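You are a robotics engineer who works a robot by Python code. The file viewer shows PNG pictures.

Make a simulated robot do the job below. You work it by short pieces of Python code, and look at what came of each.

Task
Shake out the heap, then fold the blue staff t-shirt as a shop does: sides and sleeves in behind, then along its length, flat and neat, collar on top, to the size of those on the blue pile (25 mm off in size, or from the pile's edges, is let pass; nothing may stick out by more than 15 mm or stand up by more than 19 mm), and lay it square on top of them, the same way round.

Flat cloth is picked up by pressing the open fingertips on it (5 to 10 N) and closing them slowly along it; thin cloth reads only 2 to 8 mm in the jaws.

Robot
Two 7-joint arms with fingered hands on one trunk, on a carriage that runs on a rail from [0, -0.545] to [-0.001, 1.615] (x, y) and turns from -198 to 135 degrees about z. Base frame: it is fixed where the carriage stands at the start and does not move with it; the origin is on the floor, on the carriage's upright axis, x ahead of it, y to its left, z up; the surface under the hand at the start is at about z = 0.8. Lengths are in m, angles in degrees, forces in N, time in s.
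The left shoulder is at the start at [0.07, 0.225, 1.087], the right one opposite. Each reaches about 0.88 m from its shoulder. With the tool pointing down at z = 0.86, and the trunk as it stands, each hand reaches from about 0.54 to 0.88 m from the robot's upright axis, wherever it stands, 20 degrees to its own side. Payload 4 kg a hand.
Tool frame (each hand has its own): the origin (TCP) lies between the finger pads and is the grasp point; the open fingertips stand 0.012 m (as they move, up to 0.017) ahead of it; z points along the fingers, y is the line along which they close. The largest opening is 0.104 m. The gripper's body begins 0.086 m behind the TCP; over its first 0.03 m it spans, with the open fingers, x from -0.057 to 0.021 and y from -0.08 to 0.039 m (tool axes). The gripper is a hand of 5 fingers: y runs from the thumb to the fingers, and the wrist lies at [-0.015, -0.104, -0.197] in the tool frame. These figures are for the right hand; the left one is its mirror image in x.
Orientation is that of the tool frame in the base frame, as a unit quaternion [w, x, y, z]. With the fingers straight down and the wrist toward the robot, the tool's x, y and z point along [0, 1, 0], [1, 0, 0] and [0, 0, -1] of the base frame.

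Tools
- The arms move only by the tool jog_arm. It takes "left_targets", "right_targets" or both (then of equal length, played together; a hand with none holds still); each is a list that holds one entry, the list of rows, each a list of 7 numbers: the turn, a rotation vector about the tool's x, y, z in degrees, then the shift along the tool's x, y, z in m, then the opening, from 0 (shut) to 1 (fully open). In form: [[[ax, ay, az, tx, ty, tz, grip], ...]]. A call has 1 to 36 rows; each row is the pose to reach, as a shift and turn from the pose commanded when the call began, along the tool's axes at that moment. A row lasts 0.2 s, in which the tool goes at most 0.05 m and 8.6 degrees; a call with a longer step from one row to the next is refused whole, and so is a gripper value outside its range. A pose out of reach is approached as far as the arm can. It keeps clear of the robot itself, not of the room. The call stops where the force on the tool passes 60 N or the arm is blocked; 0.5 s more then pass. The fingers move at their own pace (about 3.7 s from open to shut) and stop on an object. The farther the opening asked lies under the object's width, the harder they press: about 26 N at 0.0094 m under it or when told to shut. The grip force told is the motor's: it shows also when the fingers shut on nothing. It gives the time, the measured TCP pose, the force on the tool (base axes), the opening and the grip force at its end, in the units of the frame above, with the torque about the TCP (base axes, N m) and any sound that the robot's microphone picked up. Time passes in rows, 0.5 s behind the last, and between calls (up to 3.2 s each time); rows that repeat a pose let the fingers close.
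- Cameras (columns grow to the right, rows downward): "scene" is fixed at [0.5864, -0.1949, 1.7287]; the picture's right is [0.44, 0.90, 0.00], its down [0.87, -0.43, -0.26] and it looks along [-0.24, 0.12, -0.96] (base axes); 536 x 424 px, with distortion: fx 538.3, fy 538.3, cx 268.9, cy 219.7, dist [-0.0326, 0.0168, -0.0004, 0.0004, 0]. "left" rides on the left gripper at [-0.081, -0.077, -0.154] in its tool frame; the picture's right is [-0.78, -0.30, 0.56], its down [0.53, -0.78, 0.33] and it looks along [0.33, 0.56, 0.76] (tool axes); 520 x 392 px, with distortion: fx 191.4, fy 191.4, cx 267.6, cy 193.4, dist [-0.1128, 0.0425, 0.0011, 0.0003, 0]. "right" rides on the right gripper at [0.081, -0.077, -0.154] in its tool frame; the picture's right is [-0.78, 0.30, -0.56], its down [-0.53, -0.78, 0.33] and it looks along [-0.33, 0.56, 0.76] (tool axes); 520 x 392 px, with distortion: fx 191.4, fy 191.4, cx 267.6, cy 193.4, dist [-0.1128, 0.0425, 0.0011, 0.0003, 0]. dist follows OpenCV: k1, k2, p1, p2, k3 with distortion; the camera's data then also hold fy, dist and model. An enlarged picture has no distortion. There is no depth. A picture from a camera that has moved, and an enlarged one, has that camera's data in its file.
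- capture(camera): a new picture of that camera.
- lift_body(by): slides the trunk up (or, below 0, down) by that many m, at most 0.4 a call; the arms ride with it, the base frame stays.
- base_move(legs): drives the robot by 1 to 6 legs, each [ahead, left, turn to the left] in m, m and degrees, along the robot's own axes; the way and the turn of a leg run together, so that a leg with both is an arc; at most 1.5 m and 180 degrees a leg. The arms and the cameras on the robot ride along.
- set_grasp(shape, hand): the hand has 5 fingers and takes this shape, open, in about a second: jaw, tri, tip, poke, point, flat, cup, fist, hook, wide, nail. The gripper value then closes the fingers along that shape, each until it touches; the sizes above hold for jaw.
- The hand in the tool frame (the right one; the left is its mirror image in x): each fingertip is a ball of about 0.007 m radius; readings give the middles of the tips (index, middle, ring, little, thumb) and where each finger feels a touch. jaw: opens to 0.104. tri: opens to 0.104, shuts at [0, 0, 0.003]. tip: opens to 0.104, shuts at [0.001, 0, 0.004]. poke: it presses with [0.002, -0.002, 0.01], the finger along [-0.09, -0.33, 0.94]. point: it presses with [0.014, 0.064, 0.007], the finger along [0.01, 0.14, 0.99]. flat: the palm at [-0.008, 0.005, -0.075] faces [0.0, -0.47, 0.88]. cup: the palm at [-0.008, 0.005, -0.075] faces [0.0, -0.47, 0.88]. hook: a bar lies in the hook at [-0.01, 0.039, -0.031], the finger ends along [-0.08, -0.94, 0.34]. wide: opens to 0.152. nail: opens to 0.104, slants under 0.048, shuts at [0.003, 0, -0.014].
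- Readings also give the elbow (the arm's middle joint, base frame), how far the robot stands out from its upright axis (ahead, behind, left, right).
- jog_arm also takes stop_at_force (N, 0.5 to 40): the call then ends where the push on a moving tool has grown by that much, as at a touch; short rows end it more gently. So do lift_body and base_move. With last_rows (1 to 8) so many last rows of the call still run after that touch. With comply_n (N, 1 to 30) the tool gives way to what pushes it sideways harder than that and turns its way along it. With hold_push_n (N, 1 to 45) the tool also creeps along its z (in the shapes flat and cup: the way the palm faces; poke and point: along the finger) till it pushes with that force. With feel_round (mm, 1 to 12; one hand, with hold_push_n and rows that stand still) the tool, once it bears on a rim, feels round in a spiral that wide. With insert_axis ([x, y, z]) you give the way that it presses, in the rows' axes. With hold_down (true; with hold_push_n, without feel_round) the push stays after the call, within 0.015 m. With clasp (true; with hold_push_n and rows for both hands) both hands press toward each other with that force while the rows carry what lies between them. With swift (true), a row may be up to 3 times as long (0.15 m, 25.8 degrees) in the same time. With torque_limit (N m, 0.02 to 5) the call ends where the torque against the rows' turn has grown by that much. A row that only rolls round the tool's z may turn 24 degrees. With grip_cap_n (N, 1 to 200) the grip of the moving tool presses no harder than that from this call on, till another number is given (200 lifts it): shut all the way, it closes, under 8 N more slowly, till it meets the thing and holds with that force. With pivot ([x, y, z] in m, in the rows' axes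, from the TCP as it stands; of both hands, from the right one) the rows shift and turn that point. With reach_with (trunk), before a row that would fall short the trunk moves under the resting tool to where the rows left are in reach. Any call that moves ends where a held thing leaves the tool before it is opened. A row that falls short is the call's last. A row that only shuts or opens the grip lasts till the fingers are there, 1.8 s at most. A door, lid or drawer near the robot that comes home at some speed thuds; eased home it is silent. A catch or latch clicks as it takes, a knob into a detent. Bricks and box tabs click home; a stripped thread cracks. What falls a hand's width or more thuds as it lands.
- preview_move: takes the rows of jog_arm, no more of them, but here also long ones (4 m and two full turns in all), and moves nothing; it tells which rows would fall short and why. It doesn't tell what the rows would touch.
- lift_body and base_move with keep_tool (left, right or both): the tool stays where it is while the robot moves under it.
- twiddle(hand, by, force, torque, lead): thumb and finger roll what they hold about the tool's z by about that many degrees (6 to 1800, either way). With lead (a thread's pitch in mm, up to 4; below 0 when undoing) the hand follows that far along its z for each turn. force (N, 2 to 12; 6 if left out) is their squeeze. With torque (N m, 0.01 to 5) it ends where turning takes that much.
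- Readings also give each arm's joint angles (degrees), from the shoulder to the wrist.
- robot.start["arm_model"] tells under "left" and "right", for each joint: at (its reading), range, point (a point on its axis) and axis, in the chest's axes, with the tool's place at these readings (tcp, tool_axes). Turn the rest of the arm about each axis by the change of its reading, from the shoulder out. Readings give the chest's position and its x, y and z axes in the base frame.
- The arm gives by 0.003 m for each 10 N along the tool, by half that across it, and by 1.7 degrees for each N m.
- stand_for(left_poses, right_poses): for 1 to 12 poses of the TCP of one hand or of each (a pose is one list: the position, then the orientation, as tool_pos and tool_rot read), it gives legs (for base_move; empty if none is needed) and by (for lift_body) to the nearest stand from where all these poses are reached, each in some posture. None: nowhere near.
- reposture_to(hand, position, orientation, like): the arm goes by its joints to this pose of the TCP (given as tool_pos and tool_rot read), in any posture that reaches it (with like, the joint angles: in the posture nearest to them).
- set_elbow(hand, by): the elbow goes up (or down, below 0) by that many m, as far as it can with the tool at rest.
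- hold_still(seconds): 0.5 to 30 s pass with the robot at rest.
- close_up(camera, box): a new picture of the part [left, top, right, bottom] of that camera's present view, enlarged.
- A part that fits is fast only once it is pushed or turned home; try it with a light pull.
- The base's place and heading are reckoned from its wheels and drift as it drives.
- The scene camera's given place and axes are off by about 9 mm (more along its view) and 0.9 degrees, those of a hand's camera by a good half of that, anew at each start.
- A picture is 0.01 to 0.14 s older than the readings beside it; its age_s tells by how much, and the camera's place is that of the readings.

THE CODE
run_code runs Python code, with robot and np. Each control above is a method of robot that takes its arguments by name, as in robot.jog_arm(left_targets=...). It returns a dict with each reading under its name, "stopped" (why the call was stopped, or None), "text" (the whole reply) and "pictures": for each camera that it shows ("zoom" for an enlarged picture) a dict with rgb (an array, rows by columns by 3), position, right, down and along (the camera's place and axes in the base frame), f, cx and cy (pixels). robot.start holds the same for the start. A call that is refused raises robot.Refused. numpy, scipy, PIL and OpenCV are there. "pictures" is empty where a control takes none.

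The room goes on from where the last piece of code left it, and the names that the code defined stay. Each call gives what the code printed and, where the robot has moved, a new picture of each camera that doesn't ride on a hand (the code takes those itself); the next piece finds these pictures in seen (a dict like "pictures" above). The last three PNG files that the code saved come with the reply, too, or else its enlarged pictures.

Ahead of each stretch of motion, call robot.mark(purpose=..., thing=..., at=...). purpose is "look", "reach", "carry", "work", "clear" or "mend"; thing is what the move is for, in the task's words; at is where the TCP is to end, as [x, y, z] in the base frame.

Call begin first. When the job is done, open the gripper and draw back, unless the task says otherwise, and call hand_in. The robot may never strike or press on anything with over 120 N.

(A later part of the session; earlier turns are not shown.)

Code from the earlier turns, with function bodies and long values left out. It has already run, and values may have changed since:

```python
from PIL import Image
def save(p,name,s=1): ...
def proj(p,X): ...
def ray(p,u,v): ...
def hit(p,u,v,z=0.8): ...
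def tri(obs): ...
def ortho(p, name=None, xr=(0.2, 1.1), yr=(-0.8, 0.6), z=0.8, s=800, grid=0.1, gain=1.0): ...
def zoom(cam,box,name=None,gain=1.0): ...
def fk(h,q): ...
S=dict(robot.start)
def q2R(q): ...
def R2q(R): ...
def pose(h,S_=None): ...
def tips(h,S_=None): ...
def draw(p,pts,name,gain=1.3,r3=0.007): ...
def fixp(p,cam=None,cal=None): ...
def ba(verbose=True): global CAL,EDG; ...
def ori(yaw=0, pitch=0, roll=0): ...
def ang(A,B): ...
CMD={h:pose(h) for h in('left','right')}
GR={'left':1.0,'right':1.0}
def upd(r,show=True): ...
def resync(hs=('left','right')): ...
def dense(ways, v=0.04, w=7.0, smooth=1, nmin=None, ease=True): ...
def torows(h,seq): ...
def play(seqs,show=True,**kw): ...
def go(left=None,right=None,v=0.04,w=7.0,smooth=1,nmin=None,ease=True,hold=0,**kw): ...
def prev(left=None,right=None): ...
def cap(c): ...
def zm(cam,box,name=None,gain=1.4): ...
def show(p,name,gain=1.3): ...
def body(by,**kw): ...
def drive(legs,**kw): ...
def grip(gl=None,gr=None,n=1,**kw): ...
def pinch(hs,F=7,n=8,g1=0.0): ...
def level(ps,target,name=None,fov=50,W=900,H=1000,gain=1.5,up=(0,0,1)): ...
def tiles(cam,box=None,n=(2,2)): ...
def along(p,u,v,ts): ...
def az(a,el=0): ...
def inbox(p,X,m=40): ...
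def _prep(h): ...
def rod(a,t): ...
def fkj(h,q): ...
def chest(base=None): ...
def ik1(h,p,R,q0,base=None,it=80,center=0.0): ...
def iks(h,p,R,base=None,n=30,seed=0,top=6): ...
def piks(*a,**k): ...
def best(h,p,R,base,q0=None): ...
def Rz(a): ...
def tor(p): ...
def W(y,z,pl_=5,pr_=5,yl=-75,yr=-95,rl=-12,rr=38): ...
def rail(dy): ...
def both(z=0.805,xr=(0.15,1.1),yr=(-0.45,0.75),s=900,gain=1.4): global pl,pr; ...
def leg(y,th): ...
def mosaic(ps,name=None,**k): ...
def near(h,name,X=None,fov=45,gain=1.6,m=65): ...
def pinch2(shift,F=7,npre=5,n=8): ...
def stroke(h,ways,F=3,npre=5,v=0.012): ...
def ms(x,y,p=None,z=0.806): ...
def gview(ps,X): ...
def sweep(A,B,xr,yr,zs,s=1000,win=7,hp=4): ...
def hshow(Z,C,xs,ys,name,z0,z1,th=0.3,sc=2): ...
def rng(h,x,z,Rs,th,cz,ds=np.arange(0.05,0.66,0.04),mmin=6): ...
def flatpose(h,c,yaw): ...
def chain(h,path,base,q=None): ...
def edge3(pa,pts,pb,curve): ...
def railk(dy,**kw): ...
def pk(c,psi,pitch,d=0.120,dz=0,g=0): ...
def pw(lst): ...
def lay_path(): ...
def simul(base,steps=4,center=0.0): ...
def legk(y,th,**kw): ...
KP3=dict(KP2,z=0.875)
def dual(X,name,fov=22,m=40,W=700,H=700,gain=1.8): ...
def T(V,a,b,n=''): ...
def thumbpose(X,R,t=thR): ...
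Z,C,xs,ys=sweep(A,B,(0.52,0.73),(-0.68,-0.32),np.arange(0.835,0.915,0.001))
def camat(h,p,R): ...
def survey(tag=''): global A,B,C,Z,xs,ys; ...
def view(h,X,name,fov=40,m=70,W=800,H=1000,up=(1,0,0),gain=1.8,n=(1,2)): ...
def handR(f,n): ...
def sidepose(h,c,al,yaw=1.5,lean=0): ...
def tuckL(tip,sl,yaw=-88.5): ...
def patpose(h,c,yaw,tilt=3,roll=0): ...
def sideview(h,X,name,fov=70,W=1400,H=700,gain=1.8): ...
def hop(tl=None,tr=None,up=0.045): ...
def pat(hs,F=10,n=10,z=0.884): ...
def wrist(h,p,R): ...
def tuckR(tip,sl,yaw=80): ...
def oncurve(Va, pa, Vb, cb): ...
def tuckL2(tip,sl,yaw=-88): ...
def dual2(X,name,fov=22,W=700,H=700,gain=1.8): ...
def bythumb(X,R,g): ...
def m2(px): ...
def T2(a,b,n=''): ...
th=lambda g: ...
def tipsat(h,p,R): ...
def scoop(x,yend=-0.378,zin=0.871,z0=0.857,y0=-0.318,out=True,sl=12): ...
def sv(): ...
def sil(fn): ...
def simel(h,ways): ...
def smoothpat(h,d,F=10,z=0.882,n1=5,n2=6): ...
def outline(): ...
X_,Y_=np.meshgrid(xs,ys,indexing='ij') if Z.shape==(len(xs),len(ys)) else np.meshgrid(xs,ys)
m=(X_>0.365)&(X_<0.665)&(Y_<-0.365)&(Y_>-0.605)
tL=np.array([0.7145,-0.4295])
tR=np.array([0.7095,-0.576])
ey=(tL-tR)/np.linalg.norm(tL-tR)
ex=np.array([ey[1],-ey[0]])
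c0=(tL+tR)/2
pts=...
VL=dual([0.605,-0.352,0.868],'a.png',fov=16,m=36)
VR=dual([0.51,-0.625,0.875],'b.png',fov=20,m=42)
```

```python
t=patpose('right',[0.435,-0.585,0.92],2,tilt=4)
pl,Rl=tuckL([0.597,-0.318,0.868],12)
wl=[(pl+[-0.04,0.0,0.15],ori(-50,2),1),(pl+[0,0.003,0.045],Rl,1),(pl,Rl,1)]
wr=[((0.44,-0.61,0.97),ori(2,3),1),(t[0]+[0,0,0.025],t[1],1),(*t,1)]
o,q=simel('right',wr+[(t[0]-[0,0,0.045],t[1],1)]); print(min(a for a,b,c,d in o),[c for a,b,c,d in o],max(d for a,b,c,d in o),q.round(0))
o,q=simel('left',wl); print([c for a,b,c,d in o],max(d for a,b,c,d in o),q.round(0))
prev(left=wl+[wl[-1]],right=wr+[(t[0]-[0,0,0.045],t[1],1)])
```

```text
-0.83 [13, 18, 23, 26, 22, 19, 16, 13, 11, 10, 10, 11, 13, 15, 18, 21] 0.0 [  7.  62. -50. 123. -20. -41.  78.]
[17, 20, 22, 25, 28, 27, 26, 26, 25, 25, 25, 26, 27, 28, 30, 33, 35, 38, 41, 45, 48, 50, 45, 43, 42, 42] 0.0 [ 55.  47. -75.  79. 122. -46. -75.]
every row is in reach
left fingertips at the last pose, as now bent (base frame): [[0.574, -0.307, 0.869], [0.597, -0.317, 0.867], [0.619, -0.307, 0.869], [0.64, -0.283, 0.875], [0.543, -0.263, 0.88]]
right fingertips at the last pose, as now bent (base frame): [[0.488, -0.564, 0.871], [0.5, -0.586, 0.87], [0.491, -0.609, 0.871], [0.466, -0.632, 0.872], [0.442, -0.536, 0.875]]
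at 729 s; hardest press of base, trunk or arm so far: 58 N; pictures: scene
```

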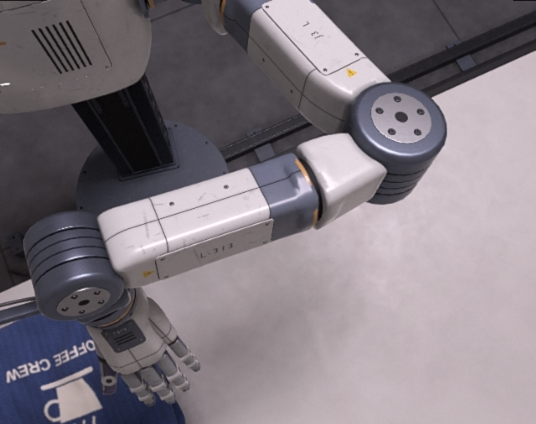

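```python
t=patpose('right',[0.442,-0.584,0.917],0,tilt=4)
wr=[((0.455,-0.605,0.96),ori(0,3),1),(t[0]+[0.004,0,0.022],t[1],1),(*t,1)]
robot.mark(purpose='reach',thing='left edge of the blue staff t-shirt',at=pl.tolist())
r=go(left=wl,right=wr,v=0.035,w=7); print(S['right_elbow'])
robot.mark(purpose='work',thing='right side of the blue staff t-shirt',at=(t[0]-[0,0,0.04]).tolist())
p,R=CMD['right']; dz=tips('right')[:3,2].mean()-0.879
r=play({'right':[(p-[0,0,dz*min(1,(i+1)/3)],R,1) for i in range(13)]},hold_push_n=16,hold_down=True); print(np.round(tips('right')[:,2],4))
mosaic(tiles('scene',[0,260,220,424],(2,2)),'s.png',**KP3)
vs=view('left',[0.50,-0.345,0.865],'a.png',fov=55,m=110,W=1500,H=700,up=(0,0,1))
```

```text
t 734.0 stopped None base [0.0004, -0.2723, -10.9] chest z 1.2101
  left [0.5835, -0.221, 0.8193] F [1.0, 1.0, 0.8] gap 0.0 gf 0.0 q [55.0, 46.9, -75.3, 79.2, 121.7, -45.3, -74.0]
  right [0.4184, -0.5758, 0.851] F [0.0, 0.2, 0.6] gap 0.0 gf 0.1 q [14.2, 64.9, -53.6, 128.7, -13.4, -47.4, 77.6]
[0.018, -0.808, 1.059]
t 737.2 stopped None base [0.0004, -0.2723, -10.9] chest z 1.2101
  left [0.5825, -0.2203, 0.8201] F [0.7, 1.0, 0.6] gap 0.0 gf 0.1 q [55.0, 46.9, -75.3, 79.2, 121.7, -45.3, -74.0]
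  right [0.4196, -0.5751, 0.8099] F [0.7, -0.7, 15.9] gap 0.0 gf 0.0 q [8.7, 60.4, -52.6, 122.0, -24.0, -42.9, 82.0]
[0.8855 0.8747 0.8752 0.8751 0.8773]
at 737 s; hardest press of base, trunk or arm so far: 58 N; pictures: scene, s.png, a.png
```

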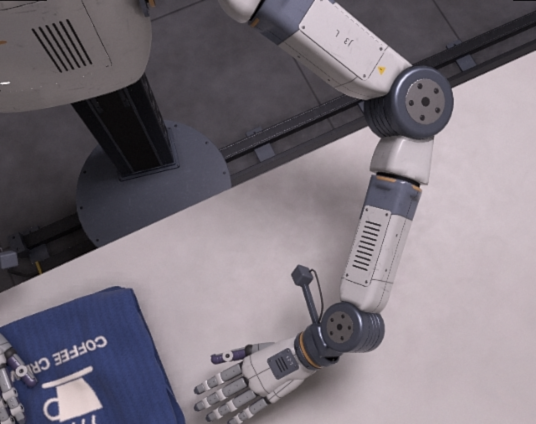

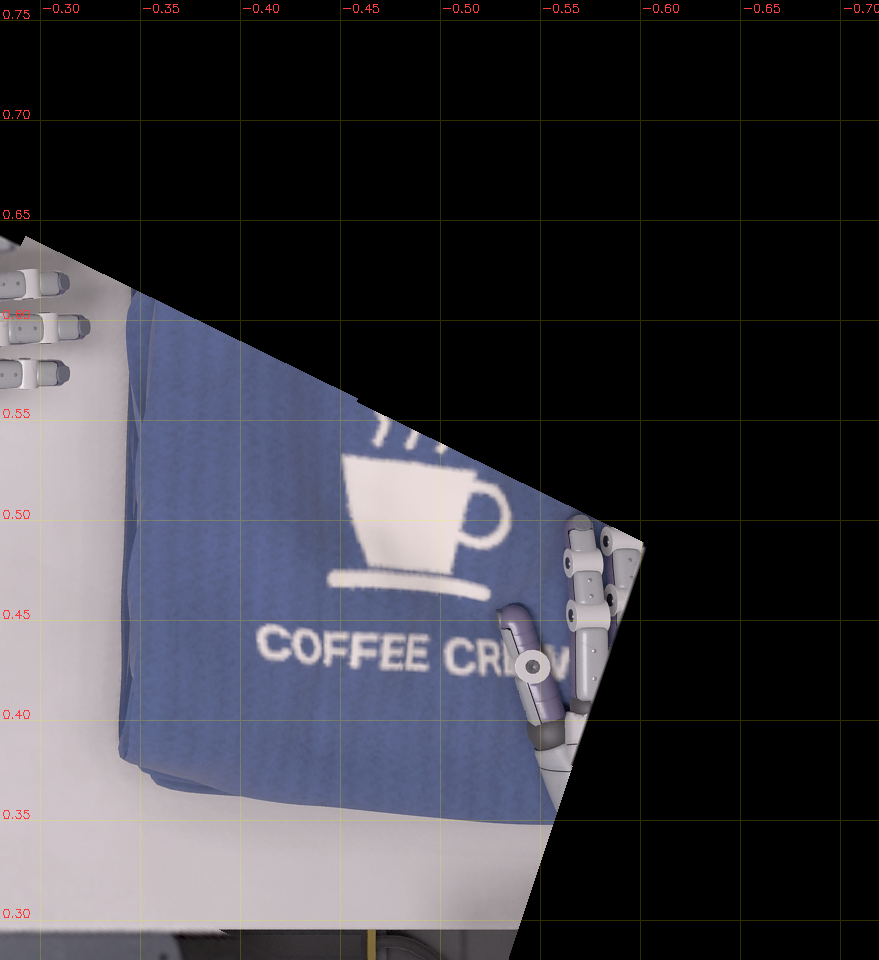

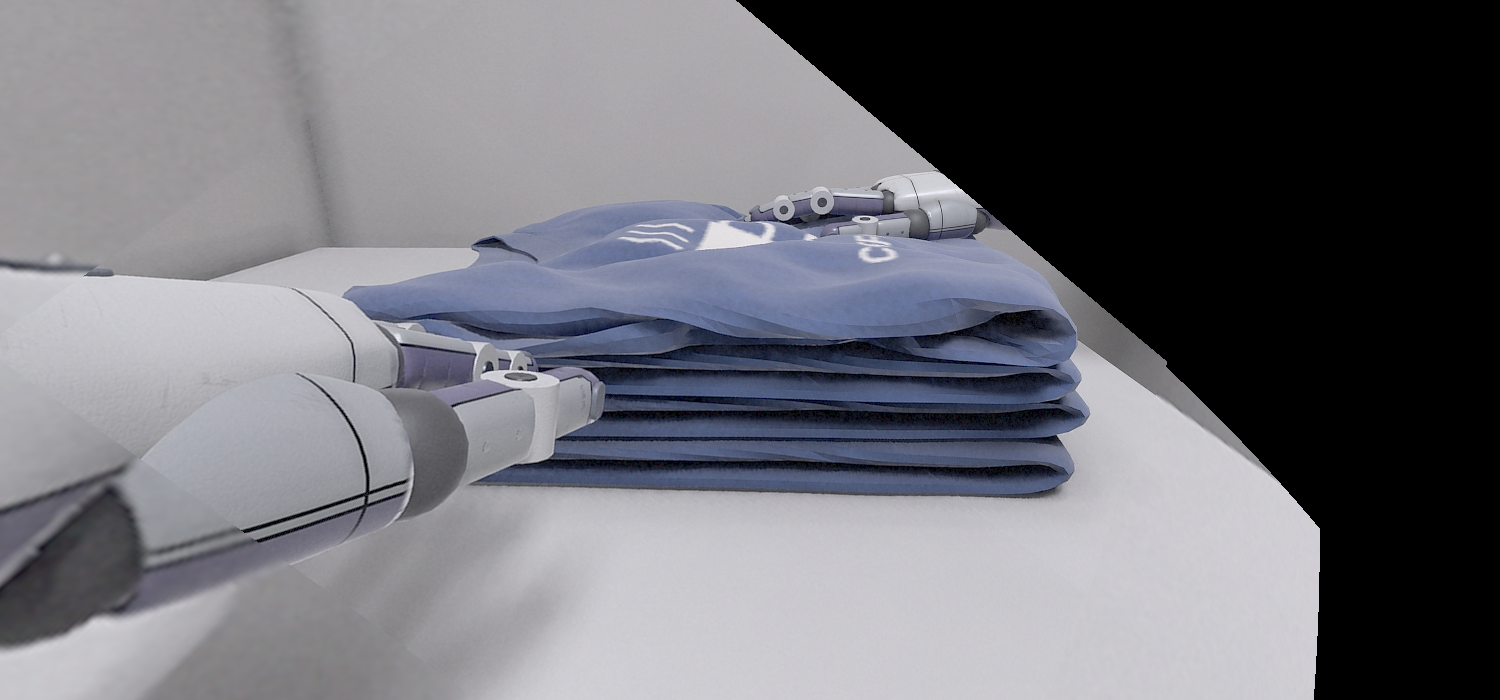

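```python
x=0.598
robot.mark(purpose='work',thing='left edge of the blue staff t-shirt',at=tuckL([x,-0.388,0.867],12)[0].tolist())
seq=[(*tuckL([x,y,z],12),1) for y,z in[(-0.322,0.859),(-0.327,0.854),(-0.335,0.857),(-0.343,0.862),(-0.351,0.868),(-0.359,0.870),(-0.367,0.868)]]
r=play({'left':seq}); print(np.round(tips('left')[:3],4).tolist())
p,R=CMD['left']
seq=[(p+[0,0,-0.001],R,1)]*3+[(p+[0,-0.024*(i+1)/7,-0.001],R,1) for i in range(7)]
r=play({'left':seq},hold_push_n=3.5); print(np.round(tips('left')[:3],4).tolist())
mosaic(tiles('scene',[0,260,220,424],(2,2)),'s.png',**KP3)
vs=view('left',[0.52,-0.345,0.865],'a.png',fov=55,m=110,W=1500,H=700,up=(0,0,1))
```

```text
t 739.8 stopped None base [0.0004, -0.2723, -10.9] chest z 1.2101
  left [0.5843, -0.2694, 0.8197] F [0.8, 1.2, 1.0] gap 0.0 gf 0.0 q [56.3, 41.0, -76.3, 77.5, 117.7, -43.4, -69.3]
  right [0.4196, -0.575, 0.8099] F [0.1, -0.7, 15.8] gap 0.0 gf 0.0 q [8.7, 60.4, -52.6, 122.0, -24.0, -42.8, 81.9]
[[0.5742, -0.3543, 0.8693], [0.5963, -0.3654, 0.8673], [0.619, -0.3551, 0.8699]]
t 742.4 stopped None base [0.0004, -0.2723, -10.9] chest z 1.2101
  left [0.5852, -0.2915, 0.8151] F [1.0, 2.5, 5.0] gap 0.0 gf 0.2 q [55.7, 38.1, -75.9, 75.9, 116.8, -42.0, -68.9]
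  right [0.4194, -0.5749, 0.8099] F [0.8, -0.4, 15.2] gap 0.0 gf 0.1 q [8.6, 60.4, -52.6, 121.9, -24.1, -42.9, 82.0]
[[0.5753, -0.3757, 0.866], [0.5971, -0.3865, 0.866], [0.6199, -0.3774, 0.8667]]
at 743 s; hardest press of base, trunk or arm so far: 58 N; pictures: scene, s.png, a.png
```

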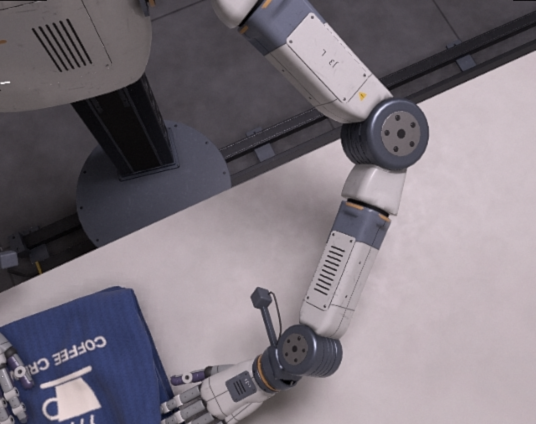

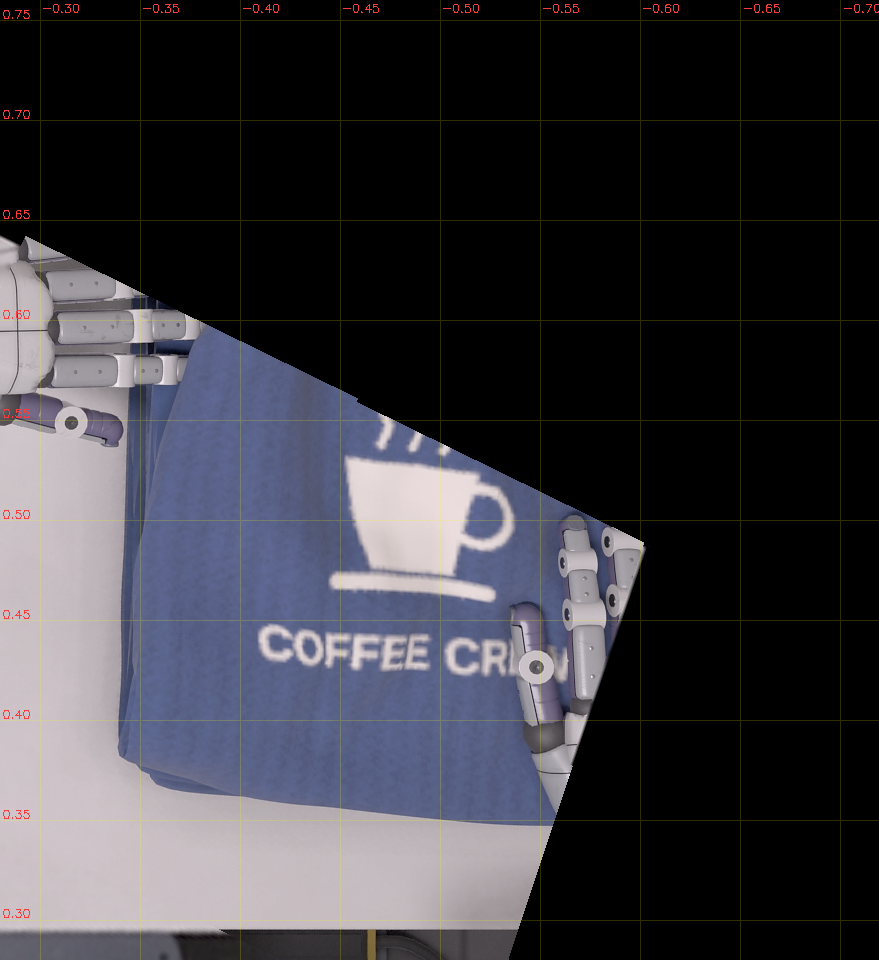

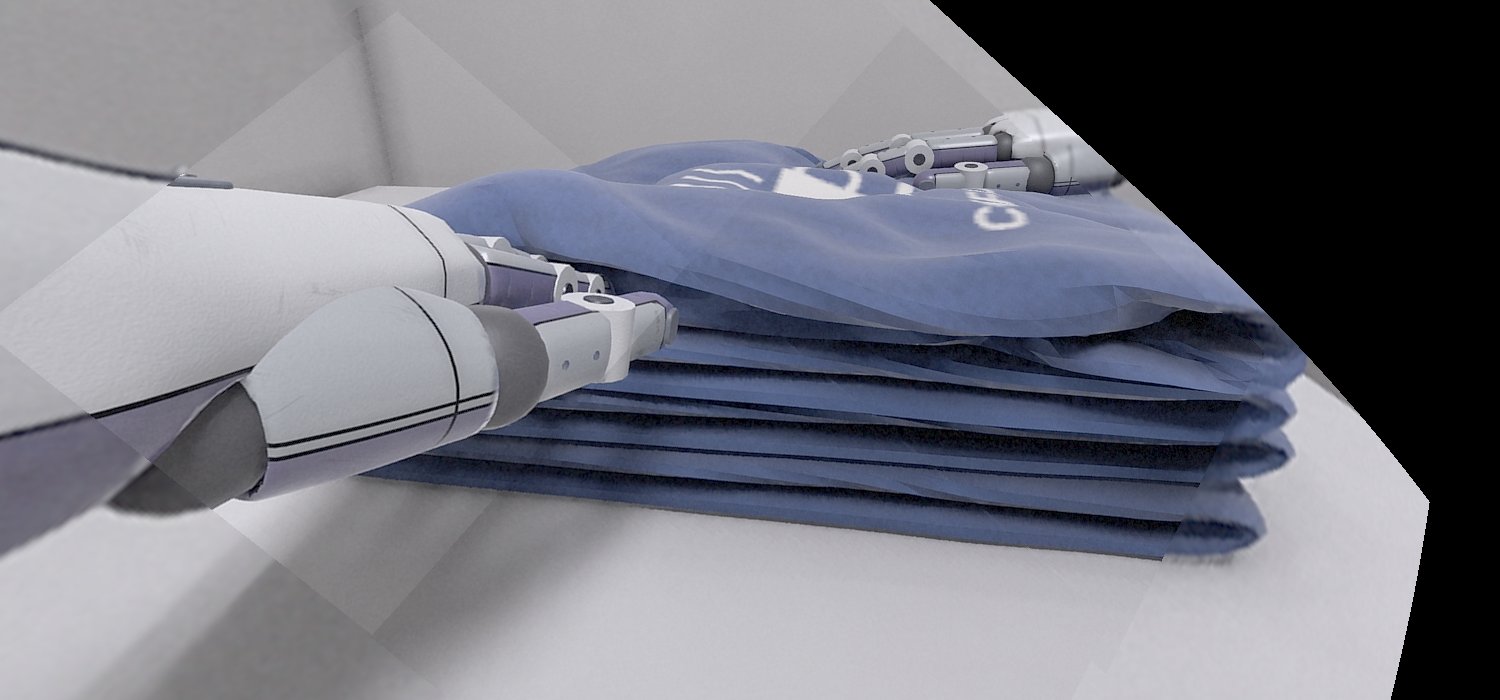

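```python
p,R=CMD['left']
robot.mark(purpose='clear',thing='left edge of the blue staff t-shirt',at=(p+[0,0.066,0.05]).tolist())
seq=[(p+d,R,1) for d in np.array([[0,0,0.006],[0,0.002,0.013],[0,0.014,0.016],[0,0.03,0.017],[0,0.048,0.019],[0,0.062,0.027],[0,0.067,0.042],[0,0.066,0.052]])]
r=play({'left':seq}); resync(['left'])
mosaic(tiles('scene',[0,260,220,424],(2,2)),'s.png',**KP3)
vs=view('left',[0.54,-0.345,0.865],'a.png',fov=55,m=110,W=1500,H=700,up=(0,0,1))
```

```text
t 745.0 stopped None base [0.0004, -0.2723, -10.9] chest z 1.2092
  left [0.5848, -0.227, 0.8657] F [0.8, 0.8, 0.6] gap 0.0 gf 0.1 q [58.7, 48.5, -74.2, 83.6, 119.1, -47.5, -67.3]
  right [0.4195, -0.5752, 0.8098] F [0.2, -1.1, 15.4] gap 0.0959 gf 0.0 q [8.7, 60.5, -52.6, 122.1, -23.9, -43.0, 81.9]
at 745 s; hardest press of base, trunk or arm so far: 58 N; pictures: scene, s.png, a.png
```

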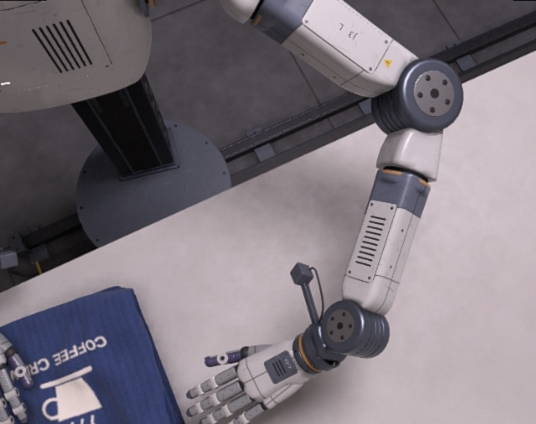

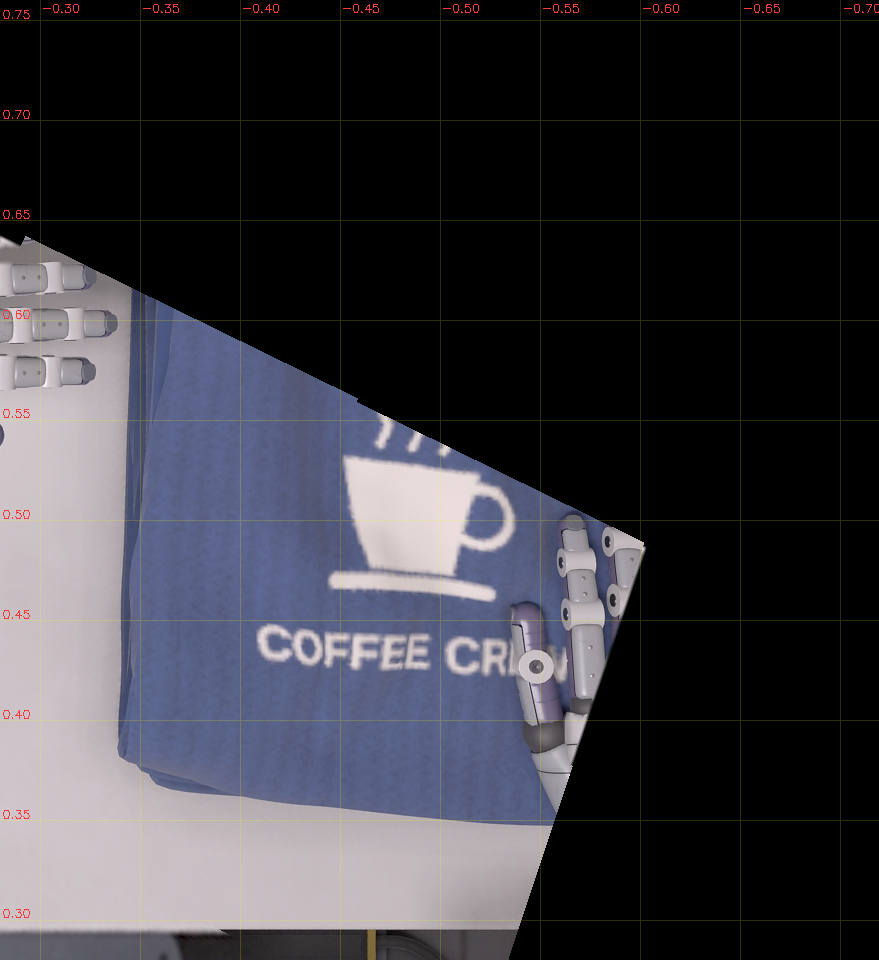

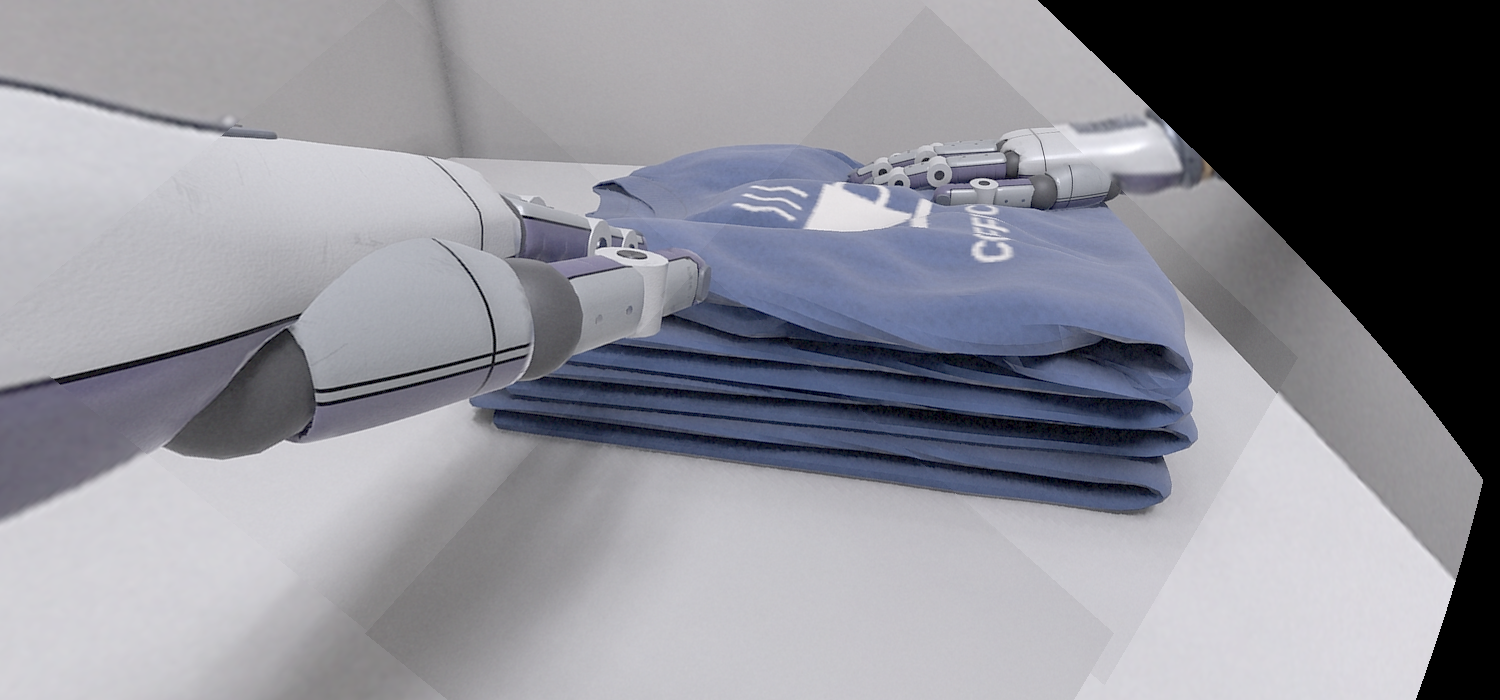

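```python
t=patpose('left',[0.575,-0.398,0.917],-86,tilt=4)
robot.mark(purpose='work',thing='left side of the blue staff t-shirt',at=(t[0]-[0,0,0.04]).tolist())
r=go(left=[(t[0]+[0,0.03,0.014],t[1],1),(*t,1)],v=0.025,w=5)
r=pat(['left'],F=9,n=9,z=0.879)
robot.mark(purpose='clear',thing='blue staff t-shirt',at=[0.46,-0.325,1.085])
pl,Rl=CMD['left']; pr,Rr=CMD['right']
wl=[(pl+[0,0,0.055],Rl,1),((0.53,-0.34,0.99),ori(-45,0),1),((0.46,-0.325,1.085),ori(-3,-22),1)]
wr=[(pr+[0.002,0,0.055],Rr,1),((0.46,-0.60,0.97),ori(1,0),1),((0.46,-0.645,1.085),ori(0,-22),1)]
o,q=simel('right',wr); print(min(a for a,b,c,d in o))
r=go(left=wl,right=wr,v=0.04,w=7.5)
resync(); print(S['right_elbow'])
sv(); outline()
print(np.round((np.percentile(Z[m],[5,25,50,75,95,99])-0.801)*1000,1))
```

```text
t 747.3 stopped None base [0.0004, -0.2723, -10.9] chest z 1.2096
  left [0.567, -0.3746, 0.8502] F [1.0, 1.1, 0.8] gap 0.0 gf 0.1 q [56.2, 33.0, -76.0, 80.7, 113.4, -33.1, -59.7]
  right [0.4193, -0.575, 0.8099] F [0.0, -1.0, 15.6] gap 0.0959 gf 0.0 q [8.6, 60.4, -52.5, 122.1, -24.2, -43.0, 82.0]
t 749.7 stopped None base [0.0004, -0.2723, -10.9] chest z 1.2096
  left [0.5673, -0.3742, 0.8093] F [1.3, 0.3, 7.5] gap 0.0 gf 0.1 q [50.5, 30.1, -72.3, 74.8, 115.3, -34.2, -68.1]
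  right [0.4191, -0.5748, 0.8099] F [0.9, -0.3, 15.2] gap 0.0 gf 0.0 q [8.7, 60.4, -52.6, 122.0, -24.0, -43.0, 81.9]
left tips z [0.878 0.872 0.871 0.874 0.875] F [1.4, 0.81, 7.31] [[-0.0113, 0.0946, -0.0191], [0.0102, 0.1042, -0.0151], None, None, None]
-0.824
  off right [ 0.0071 -0.001  -0.0116] 1.8
t 754.3 stopped None base [0.0004, -0.2723, -10.9] chest z 1.2085
  left [0.4598, -0.3287, 1.0804] F [0.3, 0.5, 0.9] gap 0.0959 gf 0.0 q [97.4, 24.7, -82.1, 107.3, 84.6, -99.6, 89.4]
  right [0.4671, -0.646, 1.0734] F [0.2, 0.4, 0.1] gap 0.0959 gf 0.0 q [74.9, 51.3, -53.7, 98.3, 76.5, -103.9, 28.9]
[0.193, -0.796, 1.161]
0.36 [(-0.42, -0.424, -0.4201, 0.865), (-0.6255, -0.622, -0.6208, 0.883)]
0.38 [(-0.343, -0.3445, -0.3423, 0.872), (-0.6275, -0.6245, -0.6234, 0.882)]
0.4 [(-0.338, -0.335, -0.3394, 0.882), (-0.6295, -0.6265, -0.6254, 0.882)]
0.42 [(-0.339, -0.335, -0.3408, 0.884), (-0.631, -0.6265, -0.6249, 0.886)]
0.44 [(-0.3415, -0.3385, -0.3428, 0.882), (-0.6305, -0.627, -0.6257, 0.883)]
0.46 [(-0.342, -0.3415, -0.3422, 0.876), (-0.6305, -0.6275, -0.6264, 0.882)]
0.48 [(-0.342, -0.3415, -0.3422, 0.876), (-0.6275, -0.629, -0.6296, 0.871)]
0.5 [(-0.3455, -0.3445, -0.3459, 0.877), (-0.6335, -0.6335, -0.6335, 0.875)]
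0.52 [(-0.3465, -0.348, -0.3459, 0.872), (-0.636, -0.6365, -0.6367, 0.874)]
0.54 [(-0.3485, -0.3505, -0.3477, 0.87), (-0.6375, -0.6375, -0.6375, 0.875)]
0.56 [(-0.352, -0.3525, -0.3518, 0.874), (-0.6355, -0.634, -0.6334, 0.879)]
0.58 [(-0.355, -0.3535, -0.3556, 0.878), (-0.6325, -0.6315, -0.6311, 0.877)]
0.6 [(-0.3565, -0.3555, -0.3569, 0.877), (-0.629, -0.6325, -0.634, 0.866)]
0.62 [(-0.3605, -0.3595, -0.3608, 0.877), (-0.6255, -0.6345, -0.6386, 0.852)]
0.64 [(-0.3635, -0.3625, -0.3638, 0.877), (-0.6255, -0.6405, -0.6482, 0.834)]
0.66 [(-0.366, -0.368, -0.3654, 0.87), (-0.612, -0.627, -0.6332, 0.835)]
0.68 [(-0.3855, -0.385, -0.3856, 0.876), (-0.5755, -0.583, -0.5836, 0.856)]
[59. 73. 80. 84. 89. 91.]
at 754 s; hardest press of base, trunk or arm so far: 58 N; pictures: scene, lr.png, s.png, h.png
```

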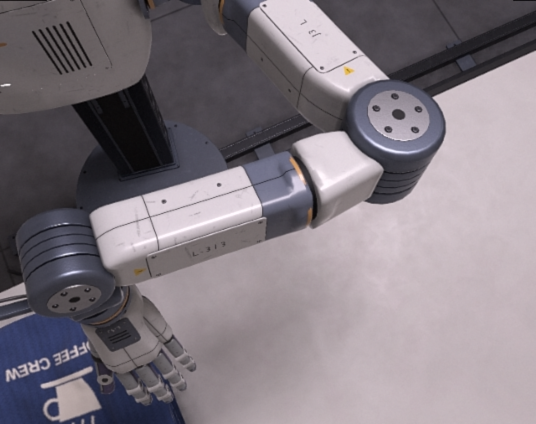

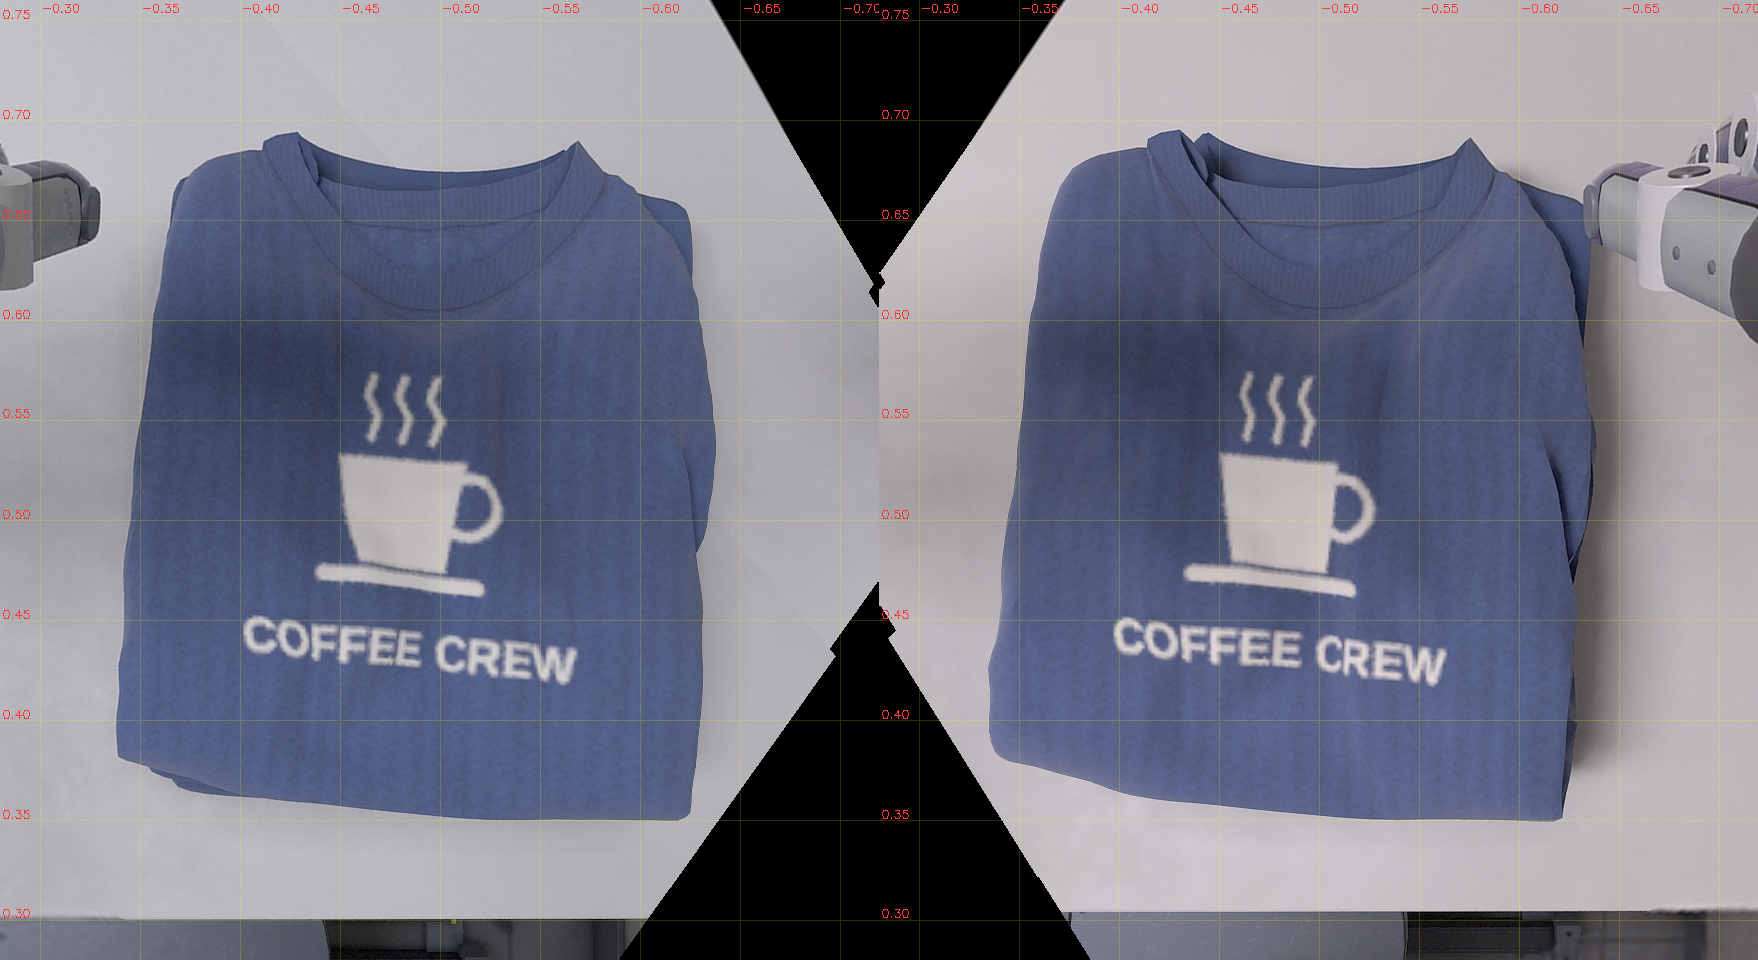

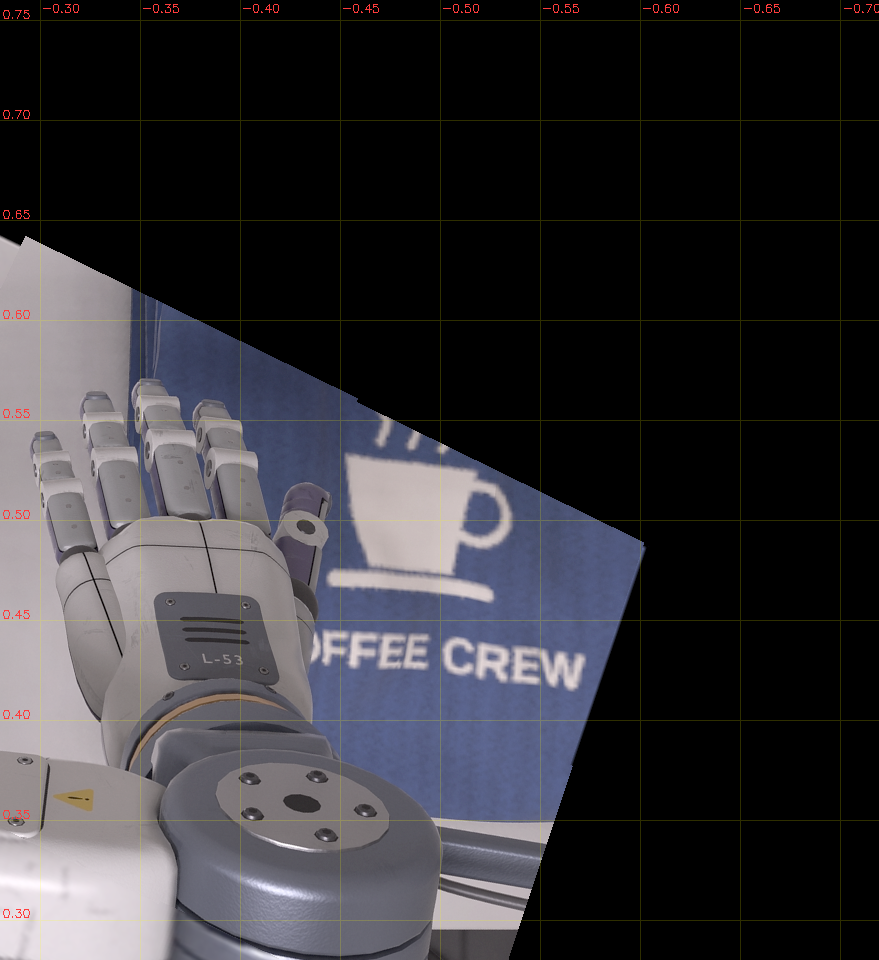

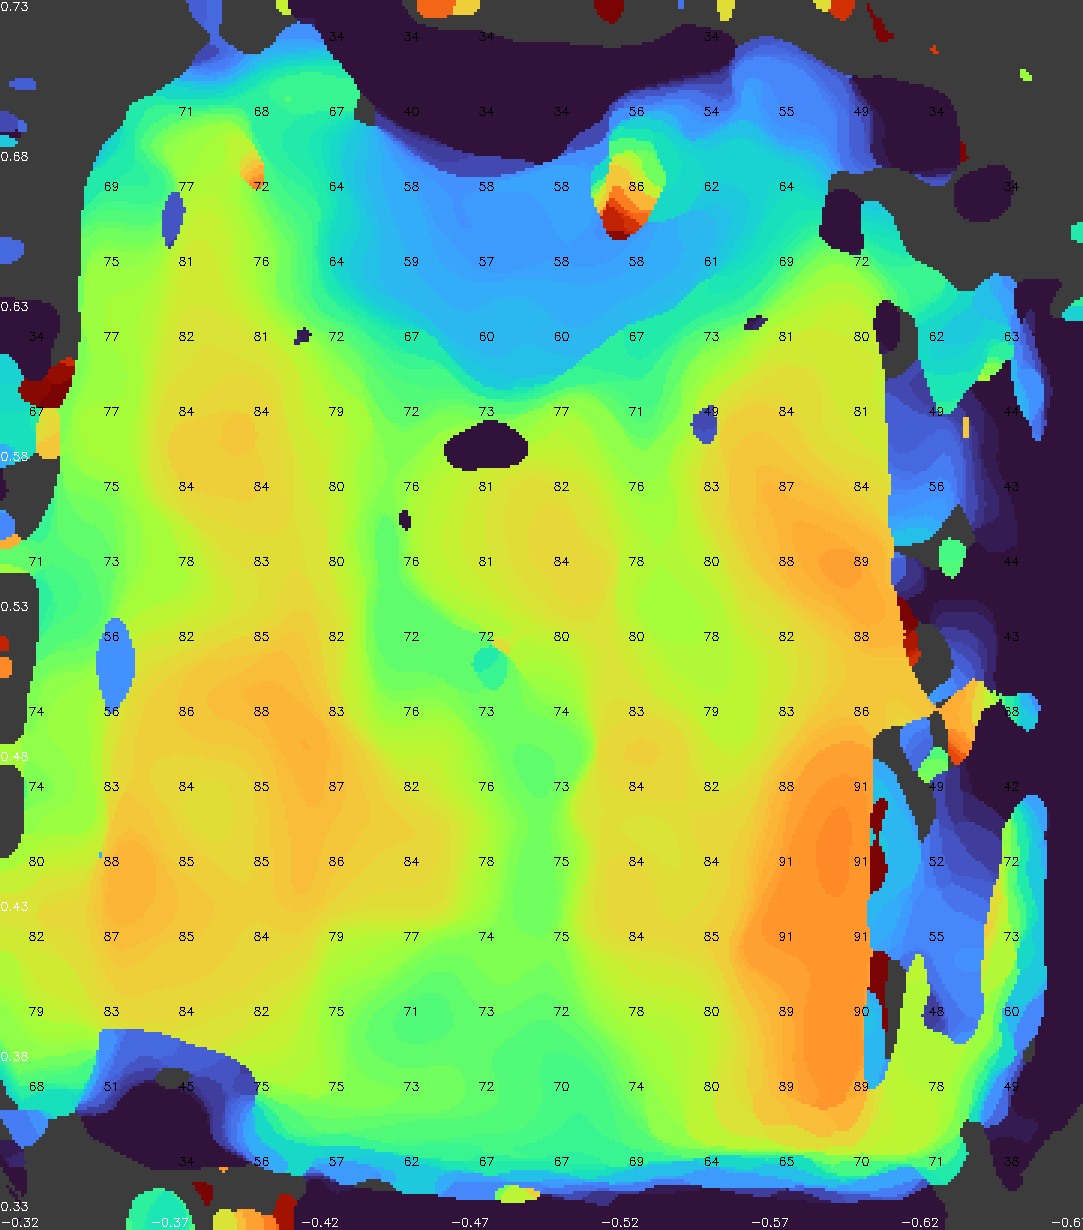

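```python
a=T2((578,141),(591,138),'tip R'); b=T2((297,133),(301,131),'tip L'); 
pts=[(0.40,-0.3394),(0.48,-0.3422),(0.58,-0.3556),(0.40,-0.6254),(0.54,-0.6375),(0.350,-0.53),(0.351,-0.615),(0.36,-0.42),tuple(a[:2]),tuple(b[:2])]
U=np.array([[(np.array(p_)-c0)@ex,(np.array(p_)-c0)@ey] for p_ in pts]); print(U.round(4)); print('size',(U.max(0)-U.min(0)).round(4),'pile u -0.359..0, v +-0.140')
print({h:np.round(tips(h)[:,2].min(),3) for h in('left','right')},GR)
im=np.hstack([cap('left')['rgb'],cap('right')['rgb']]); im=(255*(im/255.)**(1/1.5)).astype(np.uint8)
Image.fromarray(im).resize((1560,588)).save('a.png')
view('left',[0.525,-0.49,0.875],'b.png',fov=62,m=130,W=900,H=1000);
```

```text
tip R [ 0.7007 -0.5757  0.8588]
tip L [ 0.6973 -0.4287  0.87  ]
[[-0.3174  0.1526]
 [-0.2373  0.1525]
 [-0.1369  0.1426]
 [-0.3076 -0.1332]
 [-0.1673 -0.1405]
 [-0.3609 -0.0396]
 [-0.357  -0.1245]
 [-0.3546  0.0707]
 [-0.0088 -0.0733]
 [-0.0173  0.0735]]
size [0.352  0.2932] pile u -0.359..0, v +-0.140
{'left': np.float64(1.058), 'right': np.float64(1.049)} {'left': np.float64(1.0), 'right': np.float64(1.0)}
at 754 s; hardest press of base, trunk or arm so far: 58 N; pictures: a.png, b.png
```

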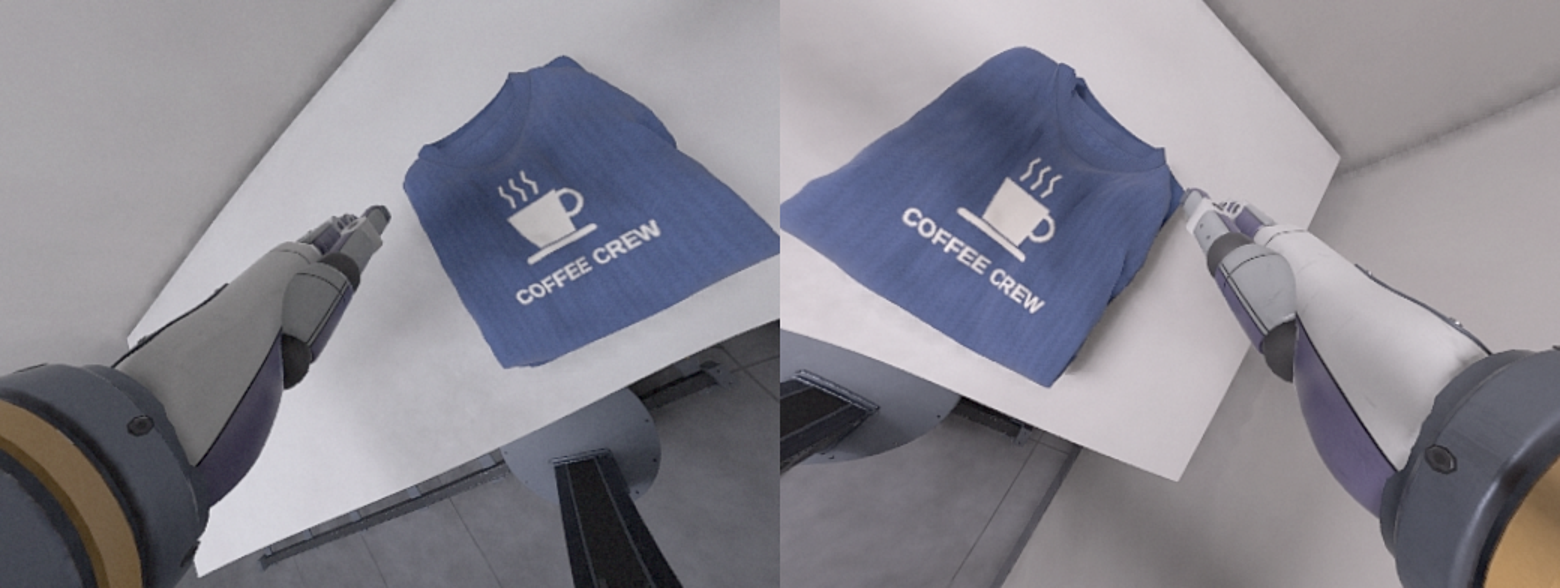

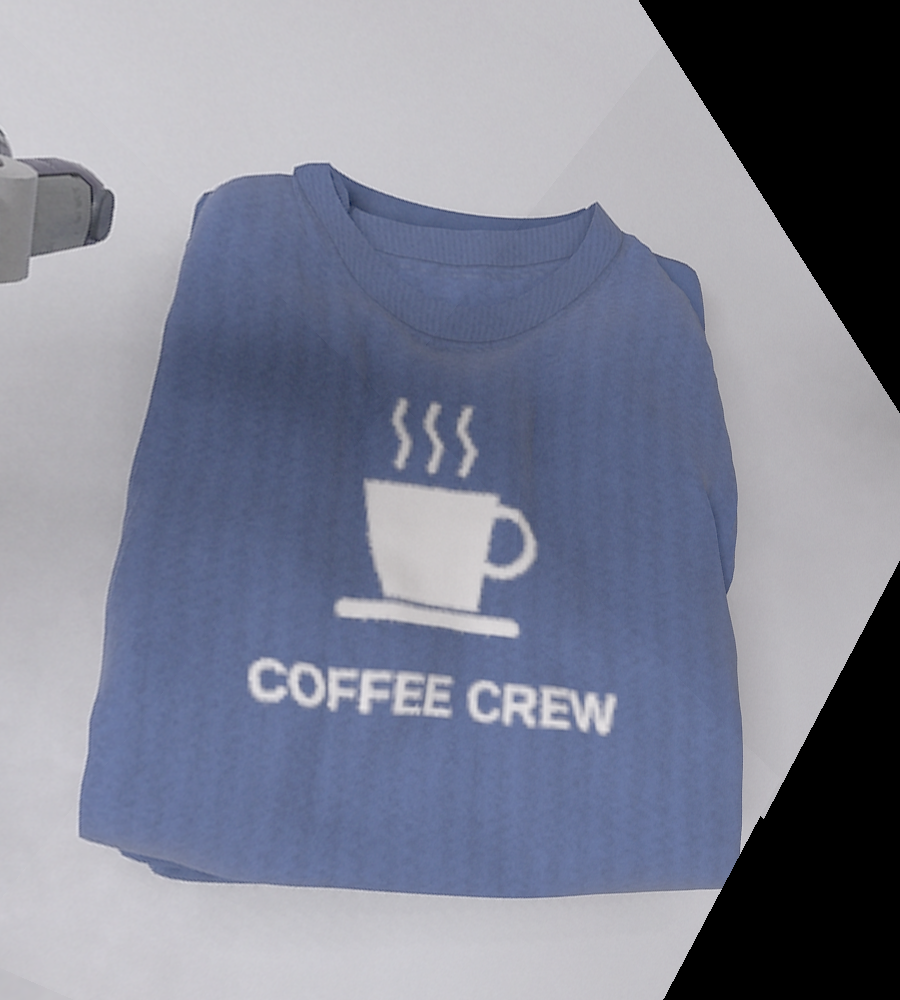

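Request:
hand_in()

```text
Handed in.
```

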